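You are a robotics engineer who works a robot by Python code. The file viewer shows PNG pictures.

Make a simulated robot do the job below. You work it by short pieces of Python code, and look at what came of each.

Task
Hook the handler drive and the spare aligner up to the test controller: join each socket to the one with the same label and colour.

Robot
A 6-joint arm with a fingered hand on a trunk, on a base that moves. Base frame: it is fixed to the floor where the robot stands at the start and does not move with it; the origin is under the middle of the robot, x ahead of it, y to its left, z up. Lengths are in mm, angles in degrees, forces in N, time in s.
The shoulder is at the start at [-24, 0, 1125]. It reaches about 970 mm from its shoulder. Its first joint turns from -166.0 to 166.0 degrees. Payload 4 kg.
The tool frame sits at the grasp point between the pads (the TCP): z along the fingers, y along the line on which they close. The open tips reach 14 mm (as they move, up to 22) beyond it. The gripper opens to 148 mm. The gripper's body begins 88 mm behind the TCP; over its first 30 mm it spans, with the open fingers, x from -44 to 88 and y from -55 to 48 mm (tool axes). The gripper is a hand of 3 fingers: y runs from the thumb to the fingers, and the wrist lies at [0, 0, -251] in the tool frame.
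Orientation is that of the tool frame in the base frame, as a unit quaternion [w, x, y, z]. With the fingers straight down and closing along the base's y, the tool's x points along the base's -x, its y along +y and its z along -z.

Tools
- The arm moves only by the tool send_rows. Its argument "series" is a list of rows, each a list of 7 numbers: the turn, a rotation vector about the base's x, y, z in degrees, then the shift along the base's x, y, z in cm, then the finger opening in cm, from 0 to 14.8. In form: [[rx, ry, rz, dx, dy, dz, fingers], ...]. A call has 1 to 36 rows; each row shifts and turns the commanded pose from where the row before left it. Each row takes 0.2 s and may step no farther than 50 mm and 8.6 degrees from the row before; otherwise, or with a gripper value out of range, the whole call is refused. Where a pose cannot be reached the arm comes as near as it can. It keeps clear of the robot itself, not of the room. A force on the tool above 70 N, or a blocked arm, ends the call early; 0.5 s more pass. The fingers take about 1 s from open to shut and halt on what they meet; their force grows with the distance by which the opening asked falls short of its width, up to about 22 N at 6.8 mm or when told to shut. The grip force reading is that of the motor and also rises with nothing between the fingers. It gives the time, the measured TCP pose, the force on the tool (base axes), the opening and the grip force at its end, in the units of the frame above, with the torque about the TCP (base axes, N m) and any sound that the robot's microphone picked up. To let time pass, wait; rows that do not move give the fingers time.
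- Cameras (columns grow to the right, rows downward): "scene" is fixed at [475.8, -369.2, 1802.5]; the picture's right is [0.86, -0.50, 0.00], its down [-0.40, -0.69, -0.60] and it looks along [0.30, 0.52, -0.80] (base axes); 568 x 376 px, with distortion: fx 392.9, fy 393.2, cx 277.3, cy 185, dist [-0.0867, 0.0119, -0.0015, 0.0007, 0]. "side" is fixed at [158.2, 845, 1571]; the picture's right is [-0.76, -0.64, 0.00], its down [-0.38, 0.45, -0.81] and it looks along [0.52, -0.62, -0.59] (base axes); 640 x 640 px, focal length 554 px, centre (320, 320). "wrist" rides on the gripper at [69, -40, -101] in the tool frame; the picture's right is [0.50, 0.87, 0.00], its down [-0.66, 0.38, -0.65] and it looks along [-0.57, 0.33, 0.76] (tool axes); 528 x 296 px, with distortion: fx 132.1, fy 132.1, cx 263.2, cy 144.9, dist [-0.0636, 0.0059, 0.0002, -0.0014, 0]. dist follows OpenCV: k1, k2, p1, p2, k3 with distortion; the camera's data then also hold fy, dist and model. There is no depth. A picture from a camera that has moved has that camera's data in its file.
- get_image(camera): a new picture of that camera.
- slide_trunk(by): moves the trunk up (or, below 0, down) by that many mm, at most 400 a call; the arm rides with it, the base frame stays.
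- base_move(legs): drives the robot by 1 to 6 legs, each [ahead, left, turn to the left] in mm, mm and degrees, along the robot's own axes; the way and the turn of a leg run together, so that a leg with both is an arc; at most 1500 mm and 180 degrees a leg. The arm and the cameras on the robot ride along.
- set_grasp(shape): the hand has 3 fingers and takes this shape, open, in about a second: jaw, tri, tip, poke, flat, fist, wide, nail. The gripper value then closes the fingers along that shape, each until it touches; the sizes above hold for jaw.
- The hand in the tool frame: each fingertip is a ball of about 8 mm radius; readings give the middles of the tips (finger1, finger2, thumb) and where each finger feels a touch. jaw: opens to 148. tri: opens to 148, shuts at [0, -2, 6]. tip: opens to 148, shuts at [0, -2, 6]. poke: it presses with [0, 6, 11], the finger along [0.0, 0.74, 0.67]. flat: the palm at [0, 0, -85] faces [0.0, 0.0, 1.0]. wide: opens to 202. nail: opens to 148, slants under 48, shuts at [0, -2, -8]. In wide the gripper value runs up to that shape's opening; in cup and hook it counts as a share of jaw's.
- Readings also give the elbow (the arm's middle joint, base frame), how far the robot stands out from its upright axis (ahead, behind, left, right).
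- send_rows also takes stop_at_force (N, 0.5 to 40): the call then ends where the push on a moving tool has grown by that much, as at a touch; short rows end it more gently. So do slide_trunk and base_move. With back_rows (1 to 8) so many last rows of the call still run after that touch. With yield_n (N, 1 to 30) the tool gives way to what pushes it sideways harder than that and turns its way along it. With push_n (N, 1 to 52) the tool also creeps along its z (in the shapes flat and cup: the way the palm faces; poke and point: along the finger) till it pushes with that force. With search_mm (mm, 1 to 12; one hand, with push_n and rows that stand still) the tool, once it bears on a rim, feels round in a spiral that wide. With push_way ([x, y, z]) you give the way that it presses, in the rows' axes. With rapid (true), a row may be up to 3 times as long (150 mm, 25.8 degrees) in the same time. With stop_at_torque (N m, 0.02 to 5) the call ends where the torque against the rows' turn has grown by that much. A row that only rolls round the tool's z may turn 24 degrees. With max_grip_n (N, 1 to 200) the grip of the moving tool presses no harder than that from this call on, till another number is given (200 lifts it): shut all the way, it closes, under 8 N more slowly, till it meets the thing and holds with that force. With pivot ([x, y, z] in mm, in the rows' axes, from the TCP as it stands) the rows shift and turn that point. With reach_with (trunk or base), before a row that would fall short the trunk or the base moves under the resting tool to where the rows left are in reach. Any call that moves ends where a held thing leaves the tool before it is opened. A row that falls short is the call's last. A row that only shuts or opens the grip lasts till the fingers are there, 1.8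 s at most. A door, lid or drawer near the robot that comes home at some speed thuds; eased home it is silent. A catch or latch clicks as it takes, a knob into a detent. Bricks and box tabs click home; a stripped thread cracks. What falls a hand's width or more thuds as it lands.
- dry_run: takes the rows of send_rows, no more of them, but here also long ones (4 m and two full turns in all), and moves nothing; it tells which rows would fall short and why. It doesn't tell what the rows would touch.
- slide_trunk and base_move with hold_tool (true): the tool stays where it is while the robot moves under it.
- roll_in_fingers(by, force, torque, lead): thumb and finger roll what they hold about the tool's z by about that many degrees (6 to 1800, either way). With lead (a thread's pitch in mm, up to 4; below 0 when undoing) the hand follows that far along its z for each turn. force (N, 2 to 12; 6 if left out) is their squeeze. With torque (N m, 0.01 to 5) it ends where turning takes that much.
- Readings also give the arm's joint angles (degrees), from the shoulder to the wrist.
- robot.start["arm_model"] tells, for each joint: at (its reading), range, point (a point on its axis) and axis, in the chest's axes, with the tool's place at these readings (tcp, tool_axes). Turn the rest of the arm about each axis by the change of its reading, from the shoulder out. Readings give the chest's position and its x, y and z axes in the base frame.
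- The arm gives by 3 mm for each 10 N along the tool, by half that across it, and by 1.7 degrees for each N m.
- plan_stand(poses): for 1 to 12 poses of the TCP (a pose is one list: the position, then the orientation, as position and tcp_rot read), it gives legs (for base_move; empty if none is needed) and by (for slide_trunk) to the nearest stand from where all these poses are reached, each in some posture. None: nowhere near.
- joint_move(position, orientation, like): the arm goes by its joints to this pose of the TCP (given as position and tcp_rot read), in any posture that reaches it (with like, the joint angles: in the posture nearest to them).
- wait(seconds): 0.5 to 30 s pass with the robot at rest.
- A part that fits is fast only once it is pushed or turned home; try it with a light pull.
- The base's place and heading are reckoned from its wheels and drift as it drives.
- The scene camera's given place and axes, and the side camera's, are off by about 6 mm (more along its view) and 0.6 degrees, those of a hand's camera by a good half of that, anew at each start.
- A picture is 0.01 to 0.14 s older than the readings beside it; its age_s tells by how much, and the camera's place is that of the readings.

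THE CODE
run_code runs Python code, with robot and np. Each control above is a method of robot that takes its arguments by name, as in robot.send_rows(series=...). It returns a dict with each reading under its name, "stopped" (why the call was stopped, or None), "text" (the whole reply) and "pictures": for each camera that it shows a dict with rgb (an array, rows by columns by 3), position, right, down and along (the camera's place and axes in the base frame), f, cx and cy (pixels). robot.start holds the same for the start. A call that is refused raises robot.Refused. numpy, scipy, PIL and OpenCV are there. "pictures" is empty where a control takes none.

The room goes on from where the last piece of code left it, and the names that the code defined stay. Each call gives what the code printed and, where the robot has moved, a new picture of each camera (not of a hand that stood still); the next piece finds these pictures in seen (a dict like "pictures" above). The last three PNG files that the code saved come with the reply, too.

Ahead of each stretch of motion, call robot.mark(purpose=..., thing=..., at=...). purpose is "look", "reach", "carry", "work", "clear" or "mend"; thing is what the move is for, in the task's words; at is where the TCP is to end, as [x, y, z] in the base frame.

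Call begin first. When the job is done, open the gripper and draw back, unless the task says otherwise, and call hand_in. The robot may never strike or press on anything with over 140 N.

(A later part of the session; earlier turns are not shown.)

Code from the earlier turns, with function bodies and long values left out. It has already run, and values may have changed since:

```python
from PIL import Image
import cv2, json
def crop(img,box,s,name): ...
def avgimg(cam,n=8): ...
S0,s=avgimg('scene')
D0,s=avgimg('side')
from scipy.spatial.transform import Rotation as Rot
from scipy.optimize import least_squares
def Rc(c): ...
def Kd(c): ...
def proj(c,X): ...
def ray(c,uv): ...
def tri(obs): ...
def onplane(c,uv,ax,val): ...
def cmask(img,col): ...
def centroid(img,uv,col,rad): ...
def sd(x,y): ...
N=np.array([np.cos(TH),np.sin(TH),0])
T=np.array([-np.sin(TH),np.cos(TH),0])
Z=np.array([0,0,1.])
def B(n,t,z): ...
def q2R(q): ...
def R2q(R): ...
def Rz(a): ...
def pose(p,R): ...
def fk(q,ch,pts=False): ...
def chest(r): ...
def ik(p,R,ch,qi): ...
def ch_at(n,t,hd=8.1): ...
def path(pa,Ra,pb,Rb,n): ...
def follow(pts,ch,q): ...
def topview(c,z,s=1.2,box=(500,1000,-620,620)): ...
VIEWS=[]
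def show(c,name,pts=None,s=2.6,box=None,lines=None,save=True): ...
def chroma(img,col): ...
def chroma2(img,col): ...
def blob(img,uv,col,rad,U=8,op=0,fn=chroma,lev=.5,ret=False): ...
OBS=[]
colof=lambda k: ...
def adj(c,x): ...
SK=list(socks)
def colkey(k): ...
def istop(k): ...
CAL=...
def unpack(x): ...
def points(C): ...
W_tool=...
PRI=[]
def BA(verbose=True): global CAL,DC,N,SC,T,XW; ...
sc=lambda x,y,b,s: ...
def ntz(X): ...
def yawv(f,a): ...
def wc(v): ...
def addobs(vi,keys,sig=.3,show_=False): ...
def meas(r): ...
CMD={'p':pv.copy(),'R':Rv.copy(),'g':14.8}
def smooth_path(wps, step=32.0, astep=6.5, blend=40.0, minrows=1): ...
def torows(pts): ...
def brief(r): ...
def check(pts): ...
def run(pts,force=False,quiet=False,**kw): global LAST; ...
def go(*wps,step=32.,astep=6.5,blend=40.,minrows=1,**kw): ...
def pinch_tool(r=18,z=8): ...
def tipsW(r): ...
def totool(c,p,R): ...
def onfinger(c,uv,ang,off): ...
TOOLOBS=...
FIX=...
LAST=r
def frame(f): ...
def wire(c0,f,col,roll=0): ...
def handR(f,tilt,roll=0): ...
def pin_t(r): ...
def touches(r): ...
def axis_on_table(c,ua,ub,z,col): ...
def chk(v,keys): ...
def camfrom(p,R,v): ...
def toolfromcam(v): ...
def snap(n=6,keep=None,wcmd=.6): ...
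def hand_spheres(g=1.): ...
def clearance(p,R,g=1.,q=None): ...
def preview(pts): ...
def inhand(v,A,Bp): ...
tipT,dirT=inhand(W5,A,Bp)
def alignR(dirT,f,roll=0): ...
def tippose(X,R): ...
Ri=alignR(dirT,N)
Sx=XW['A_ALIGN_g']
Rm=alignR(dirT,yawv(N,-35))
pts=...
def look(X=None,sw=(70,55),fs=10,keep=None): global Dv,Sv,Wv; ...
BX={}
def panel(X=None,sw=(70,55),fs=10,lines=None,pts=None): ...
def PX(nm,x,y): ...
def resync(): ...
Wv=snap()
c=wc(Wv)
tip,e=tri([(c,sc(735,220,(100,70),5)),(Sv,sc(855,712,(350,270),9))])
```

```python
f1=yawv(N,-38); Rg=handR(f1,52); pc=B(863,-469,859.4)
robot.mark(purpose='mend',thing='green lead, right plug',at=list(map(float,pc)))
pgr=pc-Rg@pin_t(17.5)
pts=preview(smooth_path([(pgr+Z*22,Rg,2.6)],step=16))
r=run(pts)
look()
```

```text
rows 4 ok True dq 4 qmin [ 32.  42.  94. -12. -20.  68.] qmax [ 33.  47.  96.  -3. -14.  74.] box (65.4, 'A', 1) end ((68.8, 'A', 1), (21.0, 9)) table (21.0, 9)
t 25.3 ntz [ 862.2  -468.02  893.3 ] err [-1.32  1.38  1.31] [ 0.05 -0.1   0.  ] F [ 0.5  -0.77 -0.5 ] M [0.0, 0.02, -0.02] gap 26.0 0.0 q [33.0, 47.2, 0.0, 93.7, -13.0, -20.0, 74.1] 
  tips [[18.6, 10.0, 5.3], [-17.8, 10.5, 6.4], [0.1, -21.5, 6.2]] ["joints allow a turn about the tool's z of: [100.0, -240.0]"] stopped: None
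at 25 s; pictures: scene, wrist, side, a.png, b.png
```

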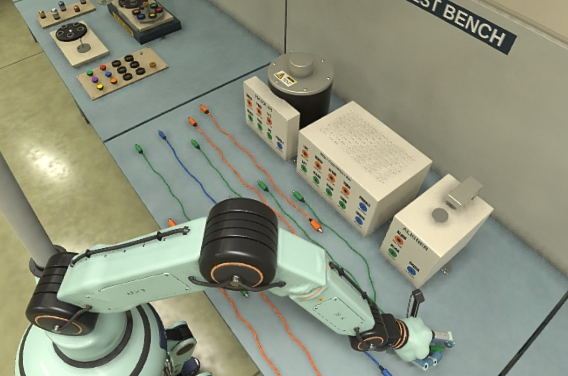

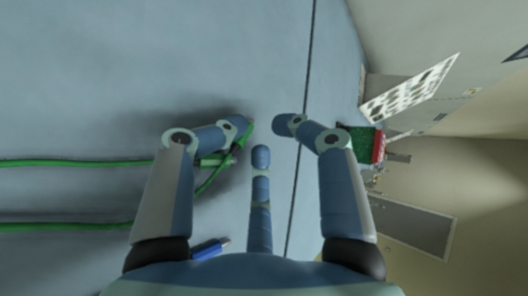

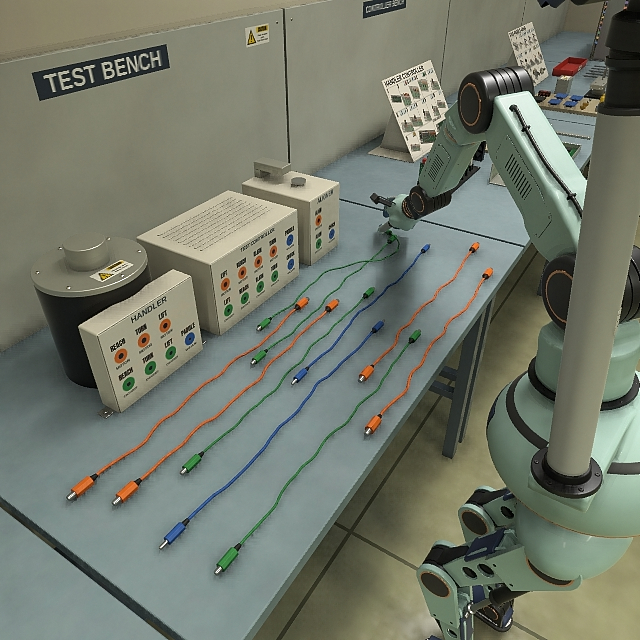

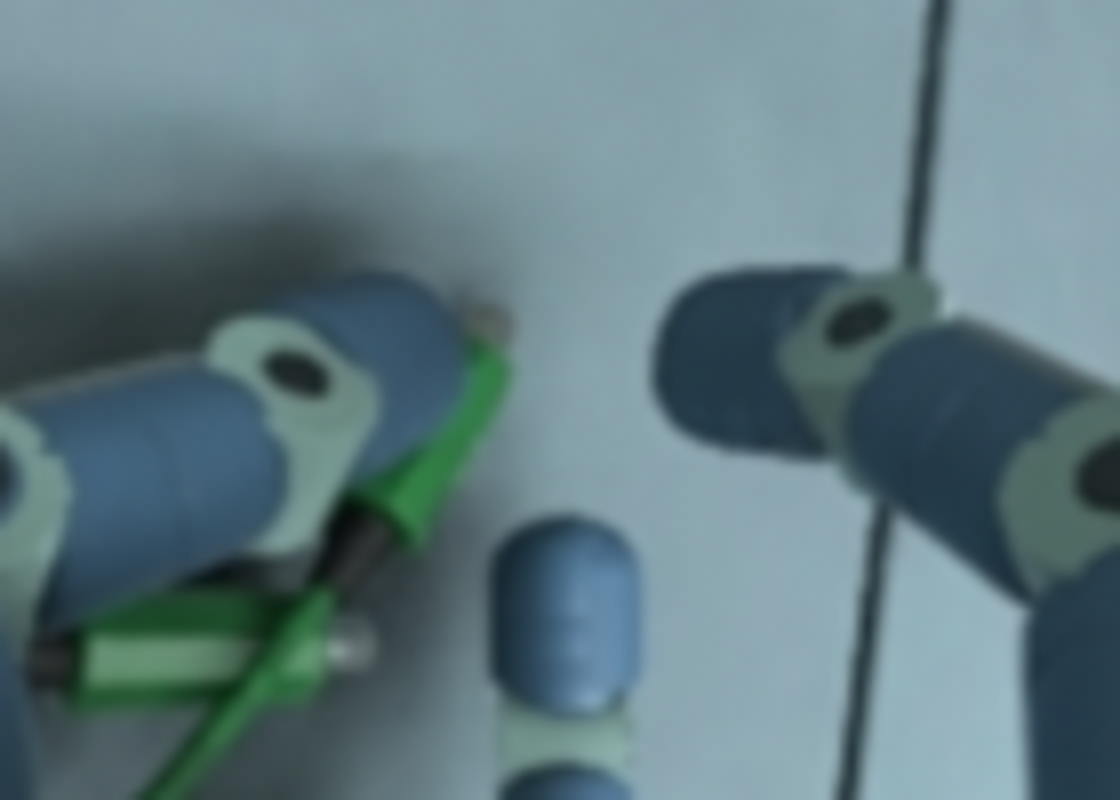

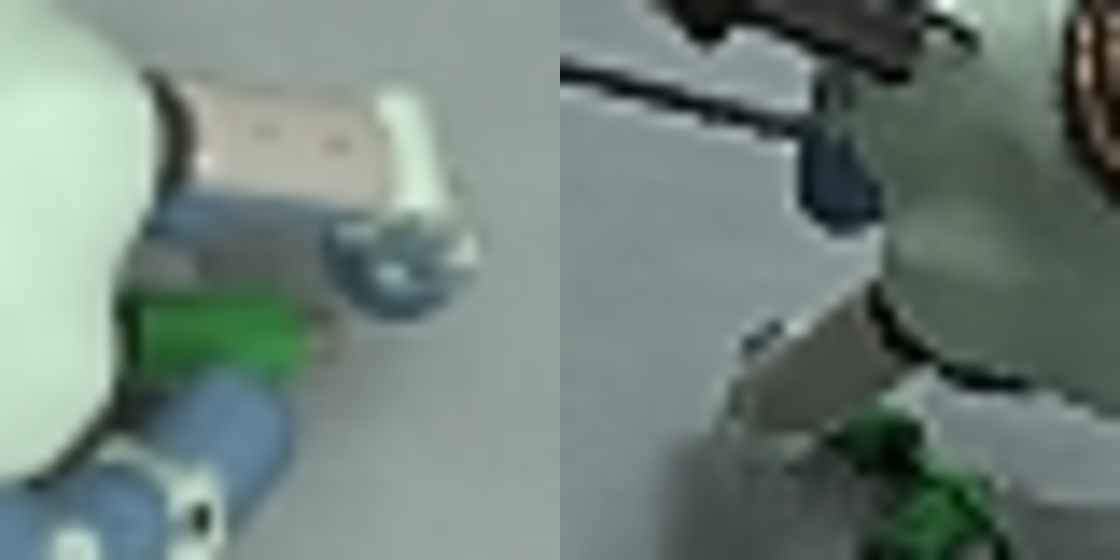

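```python
c=wc(Wv)
A,e1=tri([(c,PX('W',378,515)),(Sv,PX('S',133,334))]); Bp,e2=tri([(c,PX('W',488,316)),(Sv,PX('S',335,336))])
f=(Bp-A)/np.linalg.norm(Bp-A); print(ntz(A),ntz(Bp),e1,e2,np.linalg.norm(Bp-A),np.degrees(np.arctan2(f@T,f@N)),np.degrees(np.arcsin(f[2])))
print('pinch',ntz(A+f*10))
panel(lines=wire(A+f*15,f,'g'))
```

```text
[ 856.05 -464.56  861.84] [ 887.2  -487.19  851.05] [0.03808268051952857, 0.03808268051949396] [0.27772612630755605, 0.2777261263078375] 39.984314728952505 -36.00732119735353 -15.65603897794124
pinch [ 863.84 -470.22  859.14]
at 25 s; pictures: a.png, b.png
```

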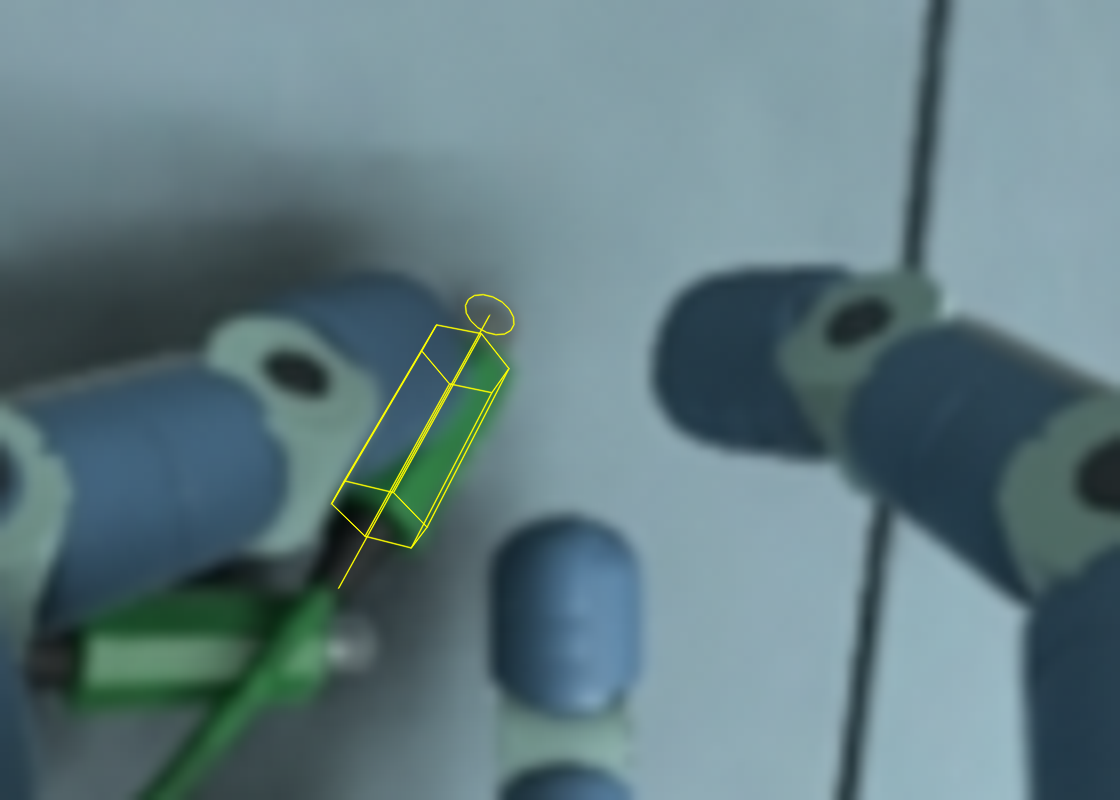

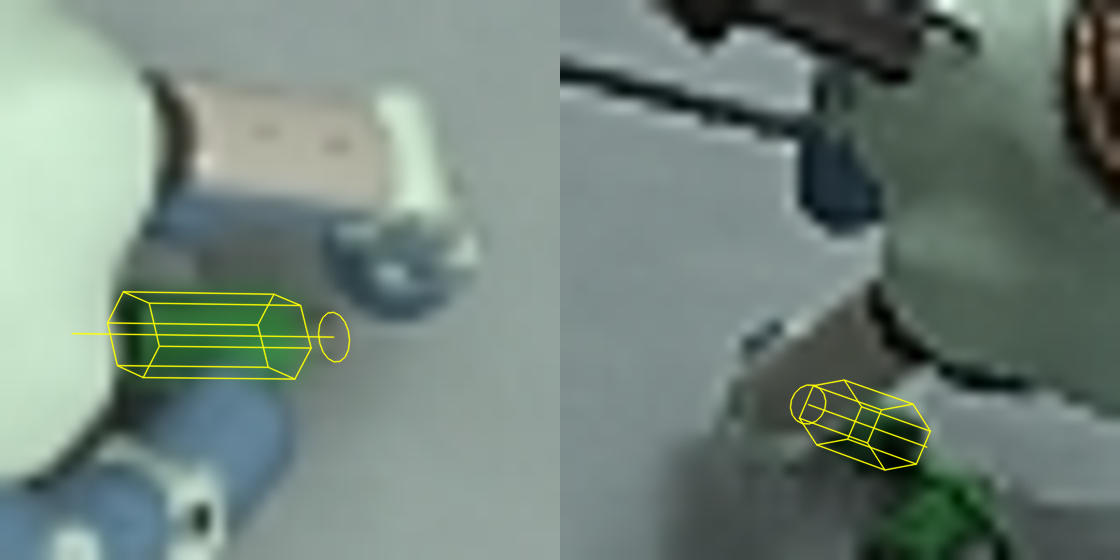

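```python
f1=yawv(N,-36.5); Rg=handR(f1,50); pc=B(863.4,-470,859.3)
pgr=pc-Rg@pin_t(16); pgr[2]=859.3-(Rg@pin_t(21))[2]
r=go((pgr+Z*.0,Rg,2.6),step=7,minrows=4)
print(ntz(tipsW(r)))
p0=CMD['p'].copy()
r=run([(p0-Z*1.2,Rg,2.6),(p0-Z*2.4,Rg,1.0),(p0-Z*2.6,Rg,1.0),(p0-Z*2.6,Rg,1.0)],max_grip_n=7)
print(ntz(tipsW(r)))
look()
```

```text
t 26.6 ntz [ 862.68 -469.7   872.1 ] err [-1.16  0.62  0.9 ] [-0.36 -0.1   0.11] F [ 0.59 -0.08 -0.1 ] M [-0.01, 0.0, -0.01] gap 26.3 0.0 q [33.3, 49.5, 0.0, 91.7, -17.2, -18.8, 76.7] 
  tips [[18.6, 10.0, 5.3], [-17.8, 10.5, 6.4], [0.1, -21.5, 6.2]] ["joints allow a turn about the tool's z of: [90.0, -250.0]"] stopped: None
[[ 877.24 -479.56  884.94]
 [ 850.71 -483.29  860.27]
 [ 872.08 -453.5   859.85]]
t 27.9 ntz [ 862.25 -470.65  868.3 ] err [-1.59 -0.33 -0.3 ] [-0.42 -0.02 -0.06] F [ 0.1  -0.01  0.  ] M [0.02, -0.01, 0.0] gap 14.0 3.1 q [33.4, 49.9, 0.0, 91.5, -17.3, -18.9, 76.8] 
  tips [[9.8, 4.9, 4.5], [-11.1, 9.2, 5.8], [-0.1, -13.7, 6.1]] ['touch: [-, [-10.7, 2.9, 6.9], [-2.1, -8.9, 6.3]]', "joints allow a turn about the tool's z of: [90.0, -250.0]"] stopped: None
[[ 871.06 -476.33  873.82]
 [ 855.18 -482.29  860.82]
 [ 869.46 -461.36  858.99]]
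at 28 s; pictures: scene, wrist, side, a.png, b.png
```

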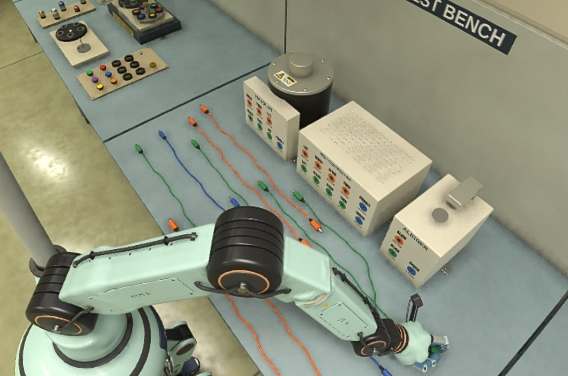

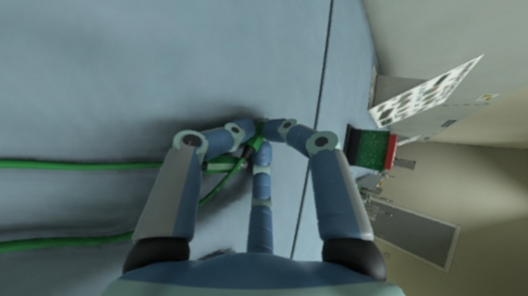

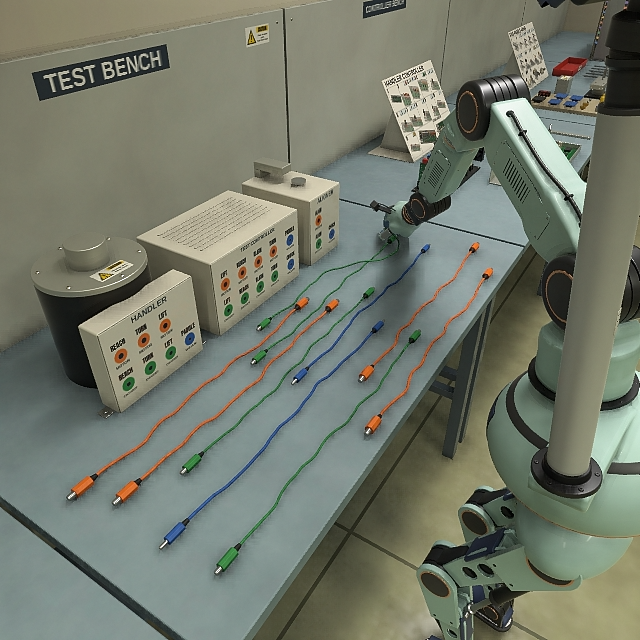

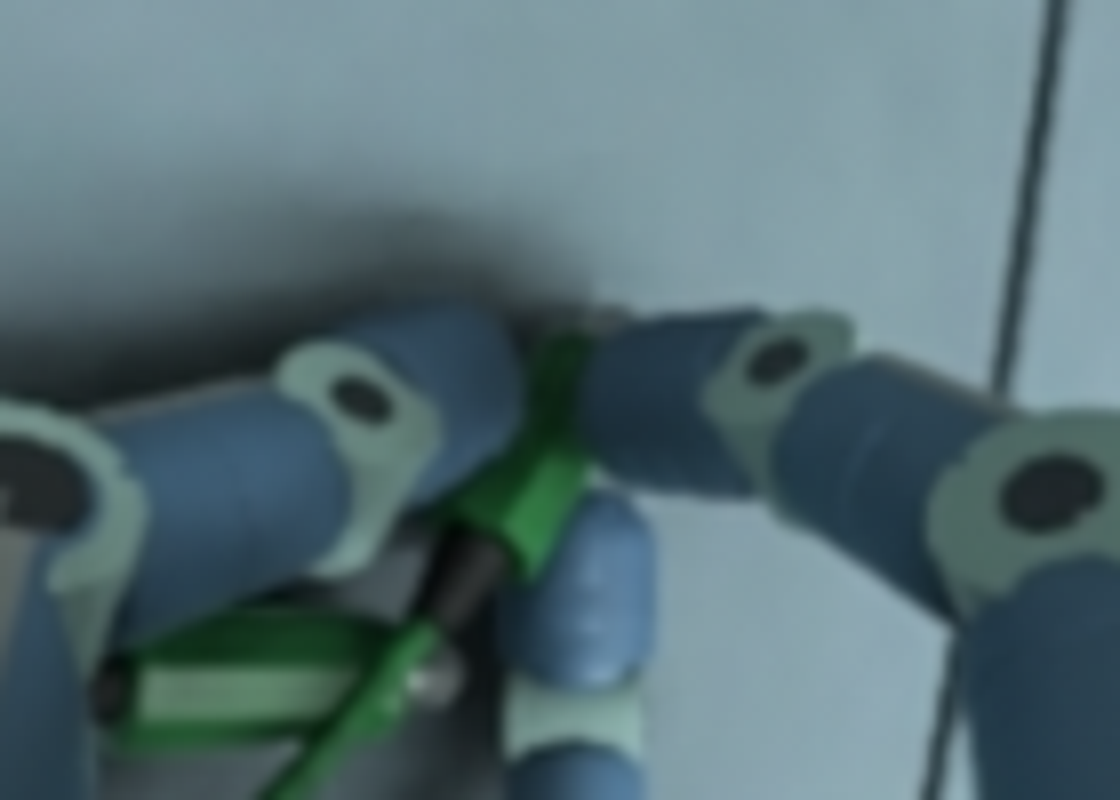

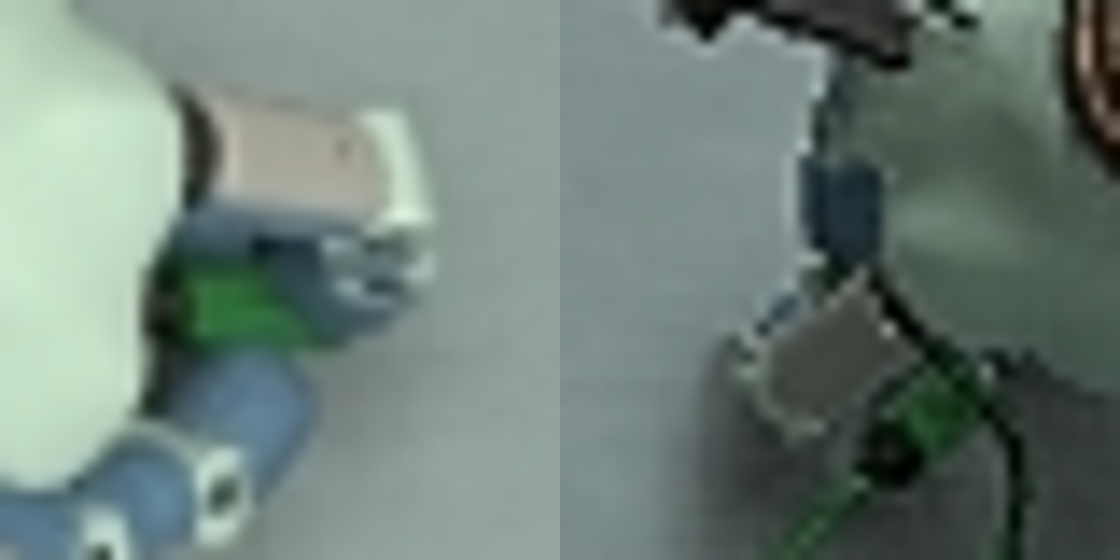

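```python
p0=CMD['p'].copy()
r=run([(p0,Rg,1.0),(p0,Rg,1.0),(p0+Z*3,Rg,1.0),(p0+Z*8,Rg,1.0),(p0+Z*13,Rg,1.0)],max_grip_n=14)
print(ntz(tipsW(r)))
r=robot.wait(seconds=1.5); LAST=r; brief(r)
look()
```

```text
t 29.3 ntz [ 862.81 -470.22  880.8 ] err [-1.02  0.1  -0.8 ] [-0.42 -0.02 -0.06] F [-0.36  1.06  0.3 ] M [-0.03, -0.01, -0.01] gap 13.4 8.8 q [33.5, 48.4, 0.0, 91.9, -18.5, -17.9, 78.0] 
  tips [[6.0, 4.6, 3.0], [-12.3, 8.4, 5.0], [-0.1, -13.0, 4.9]] ['touch: [[1.8, 1.6, 7.4], [-8.7, 2.3, 5.8], [-2.9, -9.0, 5.5]]', "joints allow a turn about the tool's z of: [90.0, -250.0]"] stopped: None
[[ 867.95 -475.22  884.65]
 [ 854.56 -480.88  872.73]
 [ 869.1  -460.99  872.53]]
t 30.8 ntz [ 862.91 -470.24  880.8 ] err [-0.93  0.09 -0.8 ] [-0.36 -0.1   0.11] F [-0.03 -1.   -0.8 ] M [-0.01, 0.0, -0.02] gap 13.4 10.1 q [33.5, 48.4, 0.0, 91.9, -18.5, -17.9, 78.0] 
  tips [[6.1, 2.9, 2.2], [-12.3, 8.4, 5.0], [0.5, -13.7, 5.2]] ['mean force: [0.02, -0.26, -0.44]', 'touch: [[0.7, 1.7, 7.5], [-9.8, 2.9, 6.3], [-2.7, -9.6, 5.2]]'] stopped: None
at 31 s; pictures: scene, wrist, side, a.png, b.png
```

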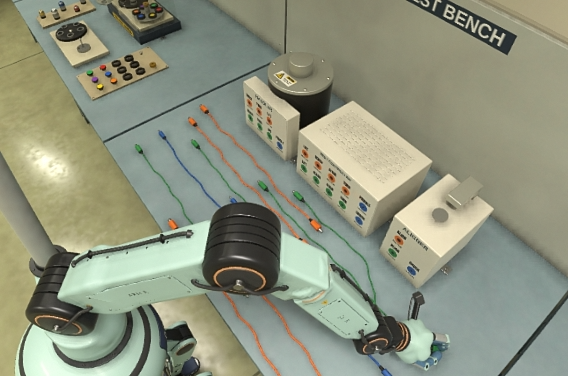

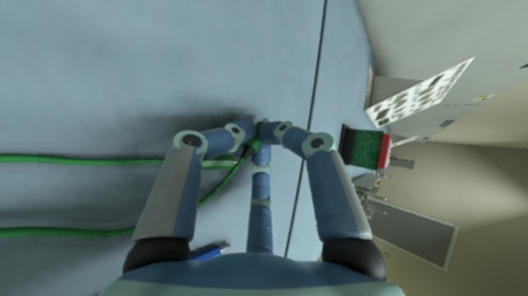

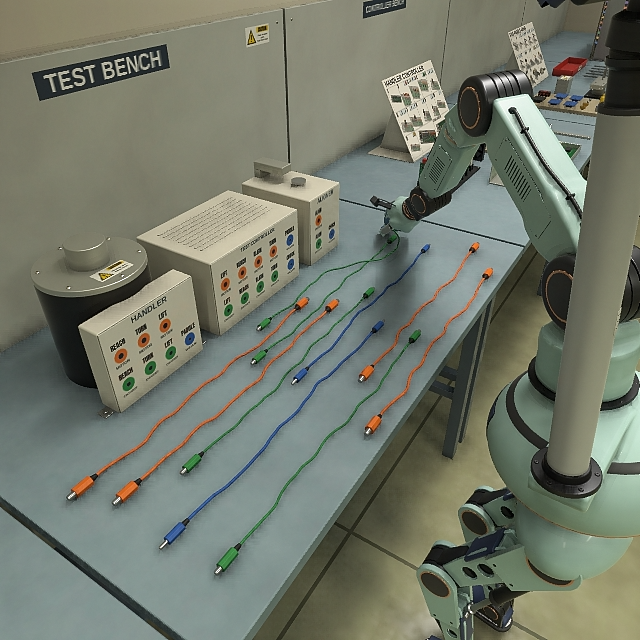

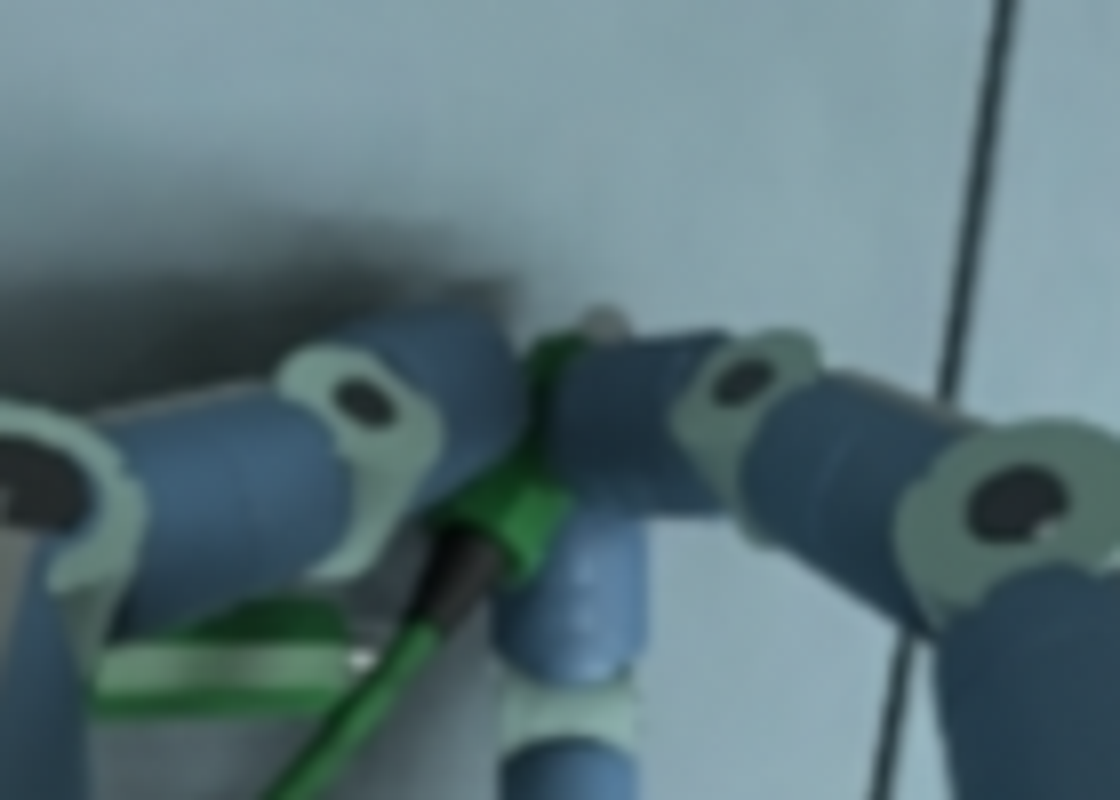

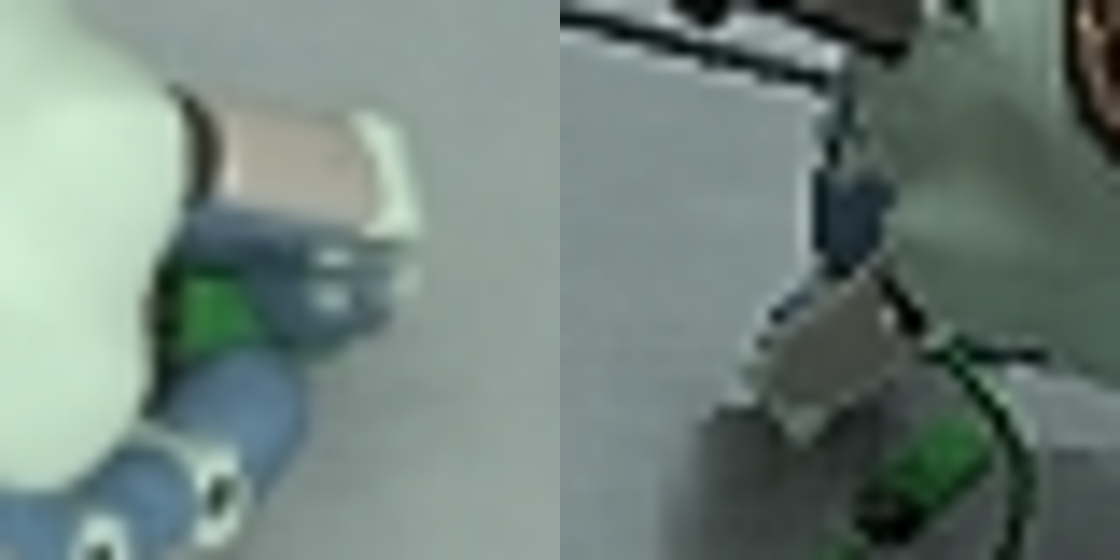

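```python
SPAN={'g':51.,'o':56.,'b':57.}
def fitplug(obs,col,r=None,verbose=True,s_lat=.7,s_yaw=3.,prior=None):
    # obs: list of (cam, which, uv, sigma); which = distance behind the pin tip along the axis
    r=r or LAST; ft=np.array(r['fingertips']); p,R=Wv['p'],Wv['R']
    mid=(ft[1]+ft[2])/2; H=Rz(-120)
    def geo(x):
        tl,yw=np.radians(x[3:5]); h=np.array([np.sin(yw),-np.cos(yw)*np.cos(tl),np.cos(yw)*np.sin(tl)]); return x[:3],H.T@h
    def res(x):
        tip,f=geo(x); out=[]
        for c,s,uv,sg in obs: out+=list((proj(c,p+R@(tip-f*s))[0]-uv)/sg)
        d=mid-tip; off=d-f*(d@f); lat=H.T@[1,0,0]; up=np.cross(lat,f)
        out+=[off@lat/s_lat,(abs(off@up)-1)/3,x[4]/s_yaw]
        return np.array(out)
    f0=H.T@np.array([0,-.5,.866]); s=least_squares(res,np.r_[mid+f0*30,60,0]); tip,f=geo(s.x); d=mid-tip; off=d-f*(d@f); lat=H.T@[1,0,0]; up=np.cross(lat,f); up*=np.sign(up@(H.T@[0,-1,0]))
    if verbose: print('tip',tip,'tilt %.1f yaw %.1f'%tuple(s.x[3:]),'pinch behind tip %.1f lat %.1f up %.1f'%(-d@f,off@lat,off@up),'res',s.fun.round(1),'\n world tip',ntz(p+R@tip),'dir',ntz(R@f))
    return tip,f
c=wc(Wv)
tipT,dirT=fitplug([(c,51,PX('W',420,626),.4),(c,40,PX('W',480,542),.6),(c,0,PX('W',604,326),.4),(Sv,40,PX('S',168,310),.5)],'g')
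robot.mark(purpose='carry',thing='green lead, right plug',at=list(map(float,XW['A_ALIGN_g']-N*20)))
Ri=alignR(dirT,N); Sx=XW['A_ALIGN_g']; Rm=alignR(dirT,yawv(N,-20)-Z*.1)
pts=preview(smooth_path([(B(862,-440,920),Rm,1.),(tippose(Sx-N*45-T*25+Z*10,Ri),Ri,1.),(tippose(Sx-N*16,Ri),Ri,1.)],step=26,astep=6))
print(clearance(tippose(Sx+N*10,Ri),Ri,0))
r=run(pts)
look(Sx-N*25,keep='i1')
panel(Sx-N*25,pts=[XW[k] for k in SK]+[Wv['p']+Wv['R']@tipT])
```

```text
tip [ 3.83  3.84 32.23] tilt 63.4 yaw 1.0 pinch behind tip 29.5 lat -0.3 up 1.7 res [ 1.3 -0.7 -2.1  1.2  0.3 -0.2 -0.7 -0.5 -0.4  0.2  0.3] 
 world tip [ 885.16 -488.03  864.95] dir [ 0.77 -0.59 -0.23]
rows 15 ok True dq 8 qmin [ 26.  42.  93. -47. -52.  77.] qmax [ 38.  48. 112. -23. -19.  90.] box (25.7, 'A', 5) end ((25.7, 'A', 5), (38.9, 10)) table (17.0, 9)
((1.9, 'A', 5), (41.1, 10))
t 34.2 ntz [ 904.02 -243.39  908.7 ] err [0.03 0.11 1.44] [-0.27  0.19  0.17] F [-0.71  0.7  -0.3 ] M [0.02, 0.0, 0.03] gap 12.4 8.3 q [25.7, 43.3, 0.0, 110.7, -43.0, -50.0, 77.1] 
  tips [[5.7, 3.1, 2.8], [-12.1, 6.9, 6.1], [0.5, -13.7, 5.2]] ['touch: [[1.2, 0.2, 6.8], [-10.3, 3.0, 5.7], [-2.6, -9.2, 5.2]]', "joints allow a turn about the tool's z of: [90.0, -250.0]"] stopped: None
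at 34 s; pictures: scene, wrist, side, a.png, b.png
```

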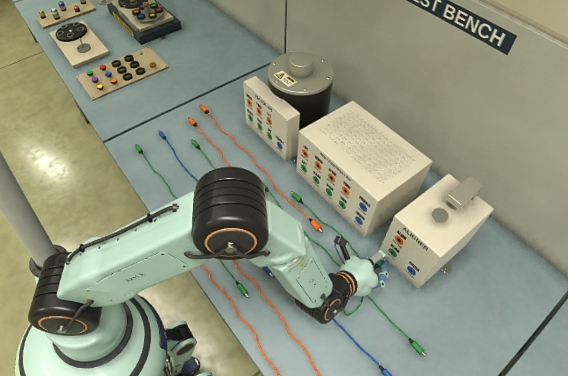

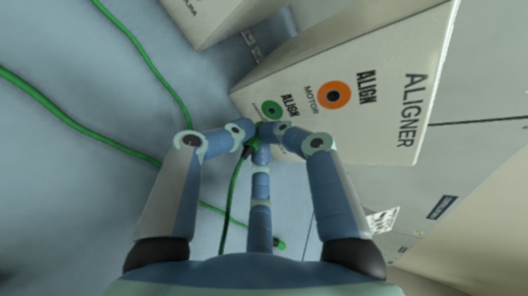

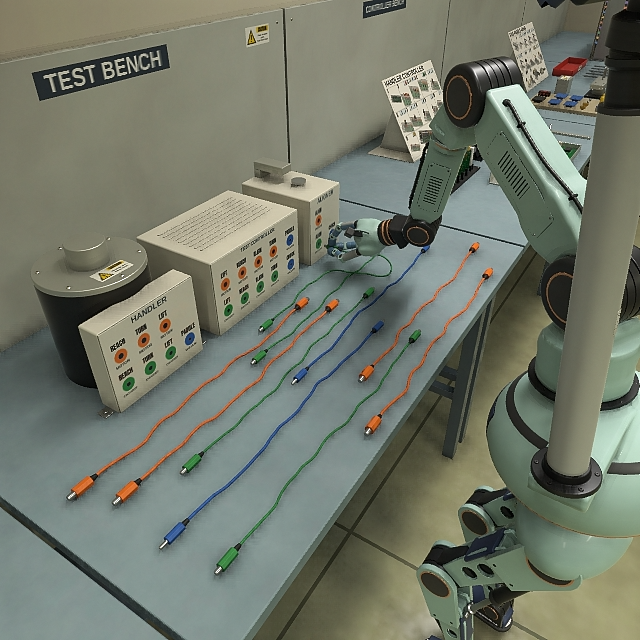

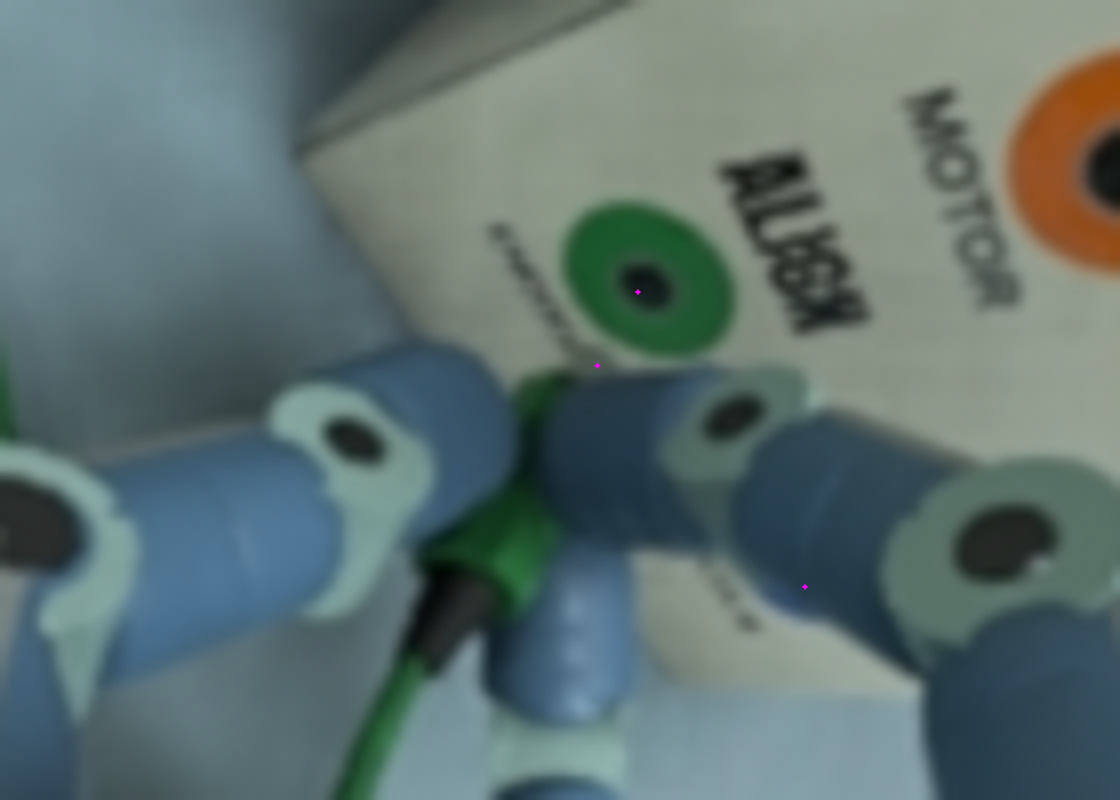

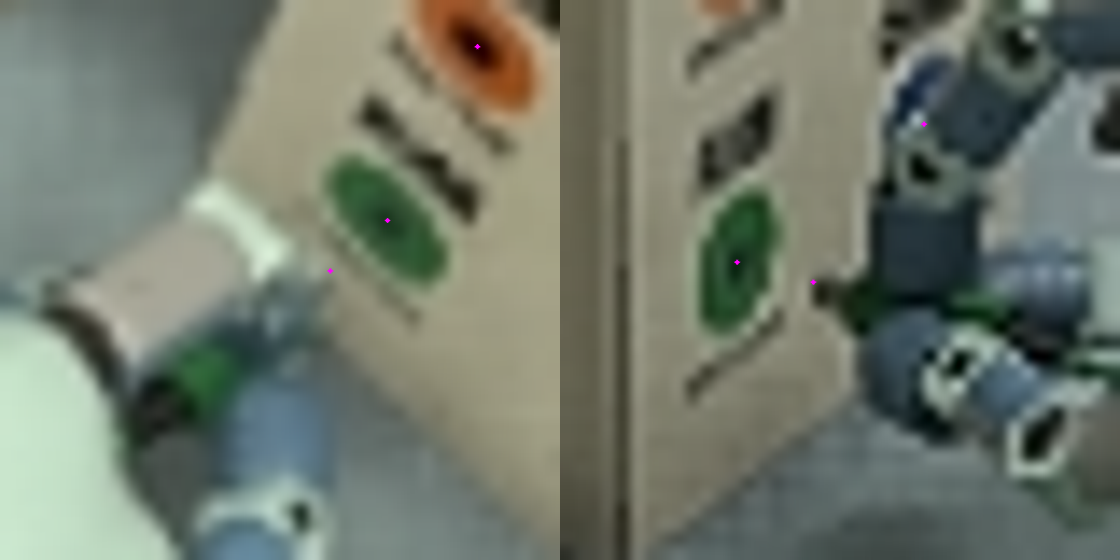

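```python
import inspect
src=None
VS=np.array([.7,.7,.7,.09,.09,.09])
def BA(verbose=True):
    global CAL,XW,SC,DC,N,T
    CAL['V']=np.vstack([CAL['V'],np.zeros((len(VIEWS)-len(CAL['V']),6))])
    groups={}
    for o in OBS:
        if o[2] is not None: groups.setdefault(o[0],[]).append(o)
    def res(x,det=False):
        C=unpack(x);X=points(C);out=[];D={}
        cams={'S':adj(S0,C['S']),'D':adj(D0,C['D'])}
        for g,L in groups.items():
            c=cams[g] if g in cams else adj(VIEWS[g],C['W']+C['V'][g])
            e=proj(c,[X[o[1]] for o in L])-np.array([o[2] for o in L]); D[g]=e
            out.append((e/np.array([o[3] for o in L])[:,None]).ravel())
        D['fix']=[]
        for g,Xf,uv,s in FIX: e=proj(cams[g],Xf)[0]-uv; out.append(e/s/1.5); D['fix'].append(e)
        cw=adj(W_tool,C['W']); D['tool']=[]
        for Xf,uv,s in TOOLOBS: e=proj(cw,Xf)[0]-uv; out.append(e/s/1.5); D['tool'].append(e)
        vs=np.array([VS*(1 if 'pc' in v else 1.6) for v in VIEWS])
        out+= [C['S']/[8,8,14,.6,.6,.6],C['D']/[8,8,14,.6,.6,.6],C['W']/[3,3,7,.3,.3,.3],(C['V']/vs).ravel(),np.diff(C['g'][1:4])/.3]
        for f in PRI: out.append(np.atleast_1d(f(C,X)))
        return D if det else np.concatenate(out)
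    x0=np.concatenate([CAL[k].ravel() for k in ('S','D','W','g','t','P','V')])
    s=least_squares(res,x0,loss='soft_l1',f_scale=2.,x_scale='jac',max_nfev=25); CAL=unpack(s.x); XW=points(CAL); SC=adj(S0,CAL['S']); DC=adj(D0,CAL['D'])
    th=np.radians(CAL['g'][0]); N=np.array([np.cos(th),np.sin(th),0]); T=np.array([-np.sin(th),np.cos(th),0])
    sig=unpack(np.sqrt(np.diag(np.linalg.pinv(s.jac.T@s.jac))))
    D=res(s.x,True)
    if verbose:
        for k in ('W','g','t'): print(k,CAL[k],'+-',sig[k] if k!='t' else sig[k][0])
        print({g:round(float(np.sqrt(np.mean(np.square(e)))),2) for g,e in D.items() if len(e)},'V',CAL['V'][-1])
    return D
PRI.append(lambda C,X:(C['g'][6]+7-856.4)/.6)
o=addobs(len(VIEWS)-1,['A_ALIGN_g','A_ALIGN_o','g2R'],sig=.15)
D=BA(); print(D[len(VIEWS)-1],ntz(XW['A_ALIGN_g']))
def enh(c,uv,w,s,bg=None):
    x0=int(uv[0]-w/2);y0=int(uv[1]-w/2); a=c['rgb'][y0:y0+w,x0:x0+w].astype(np.float32)
    if bg is not None:
        b=bg['rgb'][y0:y0+w,x0:x0+w].astype(np.float32); a=128+1.2*(a-b*np.median(a/(b+1)))
    else:
        a=255*(np.clip(a/np.percentile(a,99),0,1))**.8
    return cv2.resize(np.clip(a,0,255).astype(np.uint8),None,fx=s,fy=s,interpolation=cv2.INTER_CUBIC),(x0,y0)
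Sv=adj(dict(S0,rgb=Sv['rgb']),CAL['S']); Dv=adj(dict(D0,rgb=Dv['rgb']),CAL['D'])
tw=Wv['p']+Wv['R']@tipT
a,o1=enh(wc(Wv),proj(wc(Wv),tw)[0],28,20); b,o2=enh(Dv,proj(Dv,tw)[0],20,28); c_,o3=enh(Dv,proj(Dv,tw)[0],20,28,D0); d,o4=enh(Sv,proj(Sv,tw)[0],20,28,S0)
Image.fromarray(np.vstack([np.hstack([a,d]),np.hstack([b,c_])])).save('a.png'); print(o1,o2,o4)
```

```text
A_ALIGN_g [ 0.95 -0.68]; A_ALIGN_o [ 1.49 -0.49]; g2R [ 1.14 -0.61]; 
W [ 2.6  -1.7   9.68 -0.28 -0.   -0.  ] +- [0.61 0.57 0.94 0.15 0.16 0.14]
g [  7.58 952.62 952.63 952.59 896.19 961.29 850.48] +- [0.16 1.16 1.14 1.14 0.81 0.72 0.71]
t [-243.1  -307.62    0.32  110.48   55.51  -54.67 -119.74  279.5   227.29  383.5   331.51] +- 2.5199957012485883
{'S': 0.09, 'D': 0.11, 0: 0.07, 1: 0.18, 2: 0.18, 3: 0.2, 4: 0.18, 'fix': 0.88, 'tool': 0.98} V [-1.15 -0.04  0.13 -0.04 -0.04  0.  ]
[[ 0.07  0.19]
 [-0.04 -0.14]
 [-0.36  0.05]] [ 952.59 -243.1   896.19]
(251, 106) (313, 234) (377, 245)
at 34 s; pictures: a.png
```

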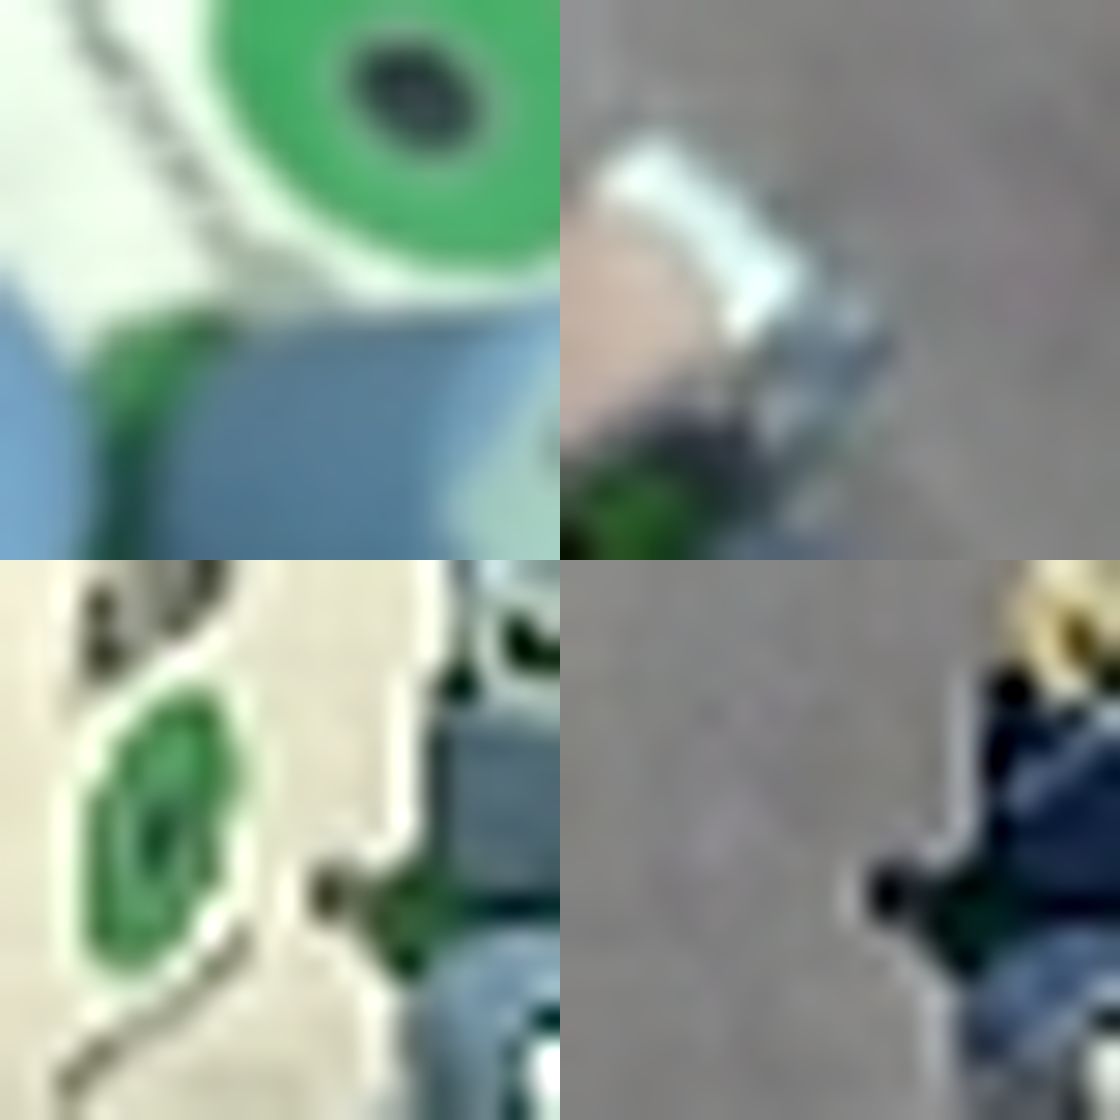

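```python
def correct_view(v,x):
    # true tool pose from the camera corrected by x
    c=adj(v,CAL['W']+x); m=adj(W_tool,CAL['W'])
    R=Rc(c).T@Rc(m); p=c['position']-R@m['position']
    q=camfrom(p,R,v); q.update(p=p,R=R); return q
Wv=correct_view(VIEWS[-1],CAL['V'][-1]); c=wc(Wv)
print('true-cmd',ntz(Wv['p']-CMD['p']),'true-read',ntz(Wv['p']-Wv['pr']))
tipT,dirT=fitplug([(c,51,PX('W',417,663),.4),(c,40,PX('W',470,580),.7),(c,0,sc(275,287,o1,20),.4),(Sv,40,PX('S',178,392),.6),(Sv,51,PX('S',135,425),.6),(Dv,0,sc(322,335,o2,28),.3)],'g')
print(ntz(Wv['p']+Wv['R']@tipT-XW['A_ALIGN_g']))
tw=Wv['p']+Wv['R']@tipT; fw=Wv['R']@dirT
panel(Sx-N*25,lines=wire(tw-fw*25,fw,'g'))
```

```text
true-cmd [-0.52 -0.11 -0.63] true-read [-0.37  1.41 -1.63]
tip [ 2.94  2.7  33.16] tilt 65.7 yaw 1.1 pinch behind tip 29.5 lat -0.3 up 1.7 res [ 0.8 -0.5 -1.2  0.9  0.1  0.  -1.1  0.2 -1.   0.3 -0.7 -0.2 -0.5  0.2  0.4] 
 world tip [ 935.18 -242.5   895.12] dir [ 1.    0.   -0.04]
[-17.41   0.6   -1.07]
at 34 s; pictures: a.png, b.png
```

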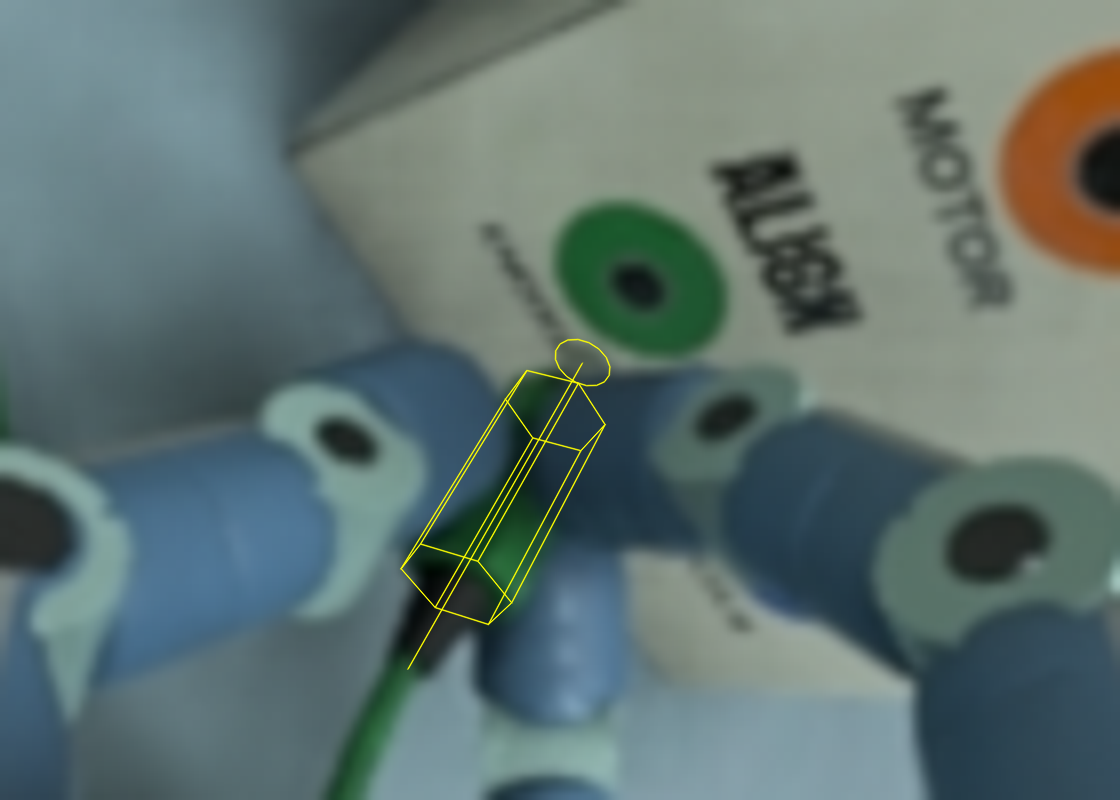

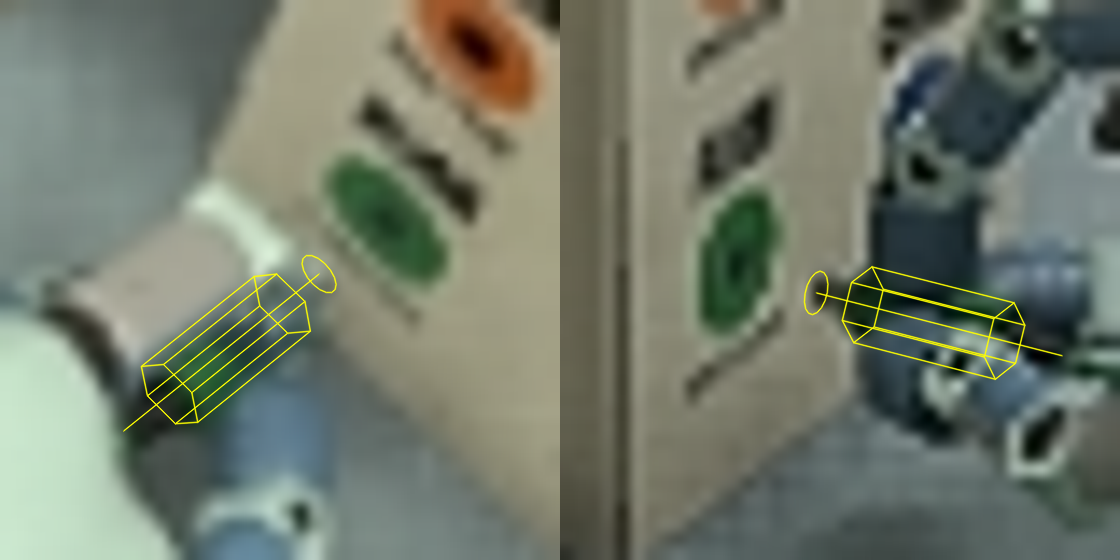

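```python
def aim(key,depth,roll=0,dt=0,dz=0):
    # commanded pose that puts the pin tip at this depth on the socket's axis, allowing for the offset seen in the last view
    Rt=alignR(dirT,N,roll); pt=XW[key]+N*depth+T*dt+Z*dz-Rt@tipT
    return pt-(Wv['p']-Wv['pc']),Wv['Rcmd']@Wv['R'].T@Rt
robot.mark(purpose='work',thing='green plug into aligner ALIGN',at=list(map(float,aim('A_ALIGN_g',10)[0])))
g=1.0
pts=[aim('A_ALIGN_g',d)+(g,) for d in (-11,-6,-3,-1,1,3,5,7,9,11)]
r=run(pts,stop_at_force=7)
p,R=meas(r); print('depth',ntz(p+R@tipT-XW['A_ALIGN_g']))
CMDs=dict(CMD)
Wv=snap(wcmd=0); Sv=adj(avgimg('scene',3)[0],CAL['S']); Dv=adj(avgimg('side',3)[0],CAL['D']); panel(Sx-N*20,pts=[XW[k] for k in SK])
```

```text
t 36.9 ntz [ 927.06 -241.43  908.3 ] err [-5.22  1.32  1.36] [-0.35  0.06 -0.24] F [-1.41 -0.01 -0.1 ] M [0.01, 0.01, -0.01] gap 13.3 10.4 q [24.3, 45.7, 0.0, 107.4, -40.3, -51.4, 76.4] 
  tips [[4.9, 2.9, 2.1], [-12.0, 7.4, 5.3], [-0.3, -14.0, 4.5]] ['touch: [[0.1, 0.9, 5.7], [-9.7, 3.4, 5.7], [-3.2, -8.8, 5.0]]', "joints allow a turn about the tool's z of: [90.0, -250.0]", "stopped in row 10: the force on the tool changed by as much as was asked; the commanded pose now lies on the row's line, as far along as the tool got"] stopped: stopped in row 10: the force on the tool changed by as much as was asked; the commanded pose now lies on the row's line, as far along as the tool got
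depth [6.32 1.18 2.05]
at 37 s; pictures: scene, wrist, side, a.png, b.png
```

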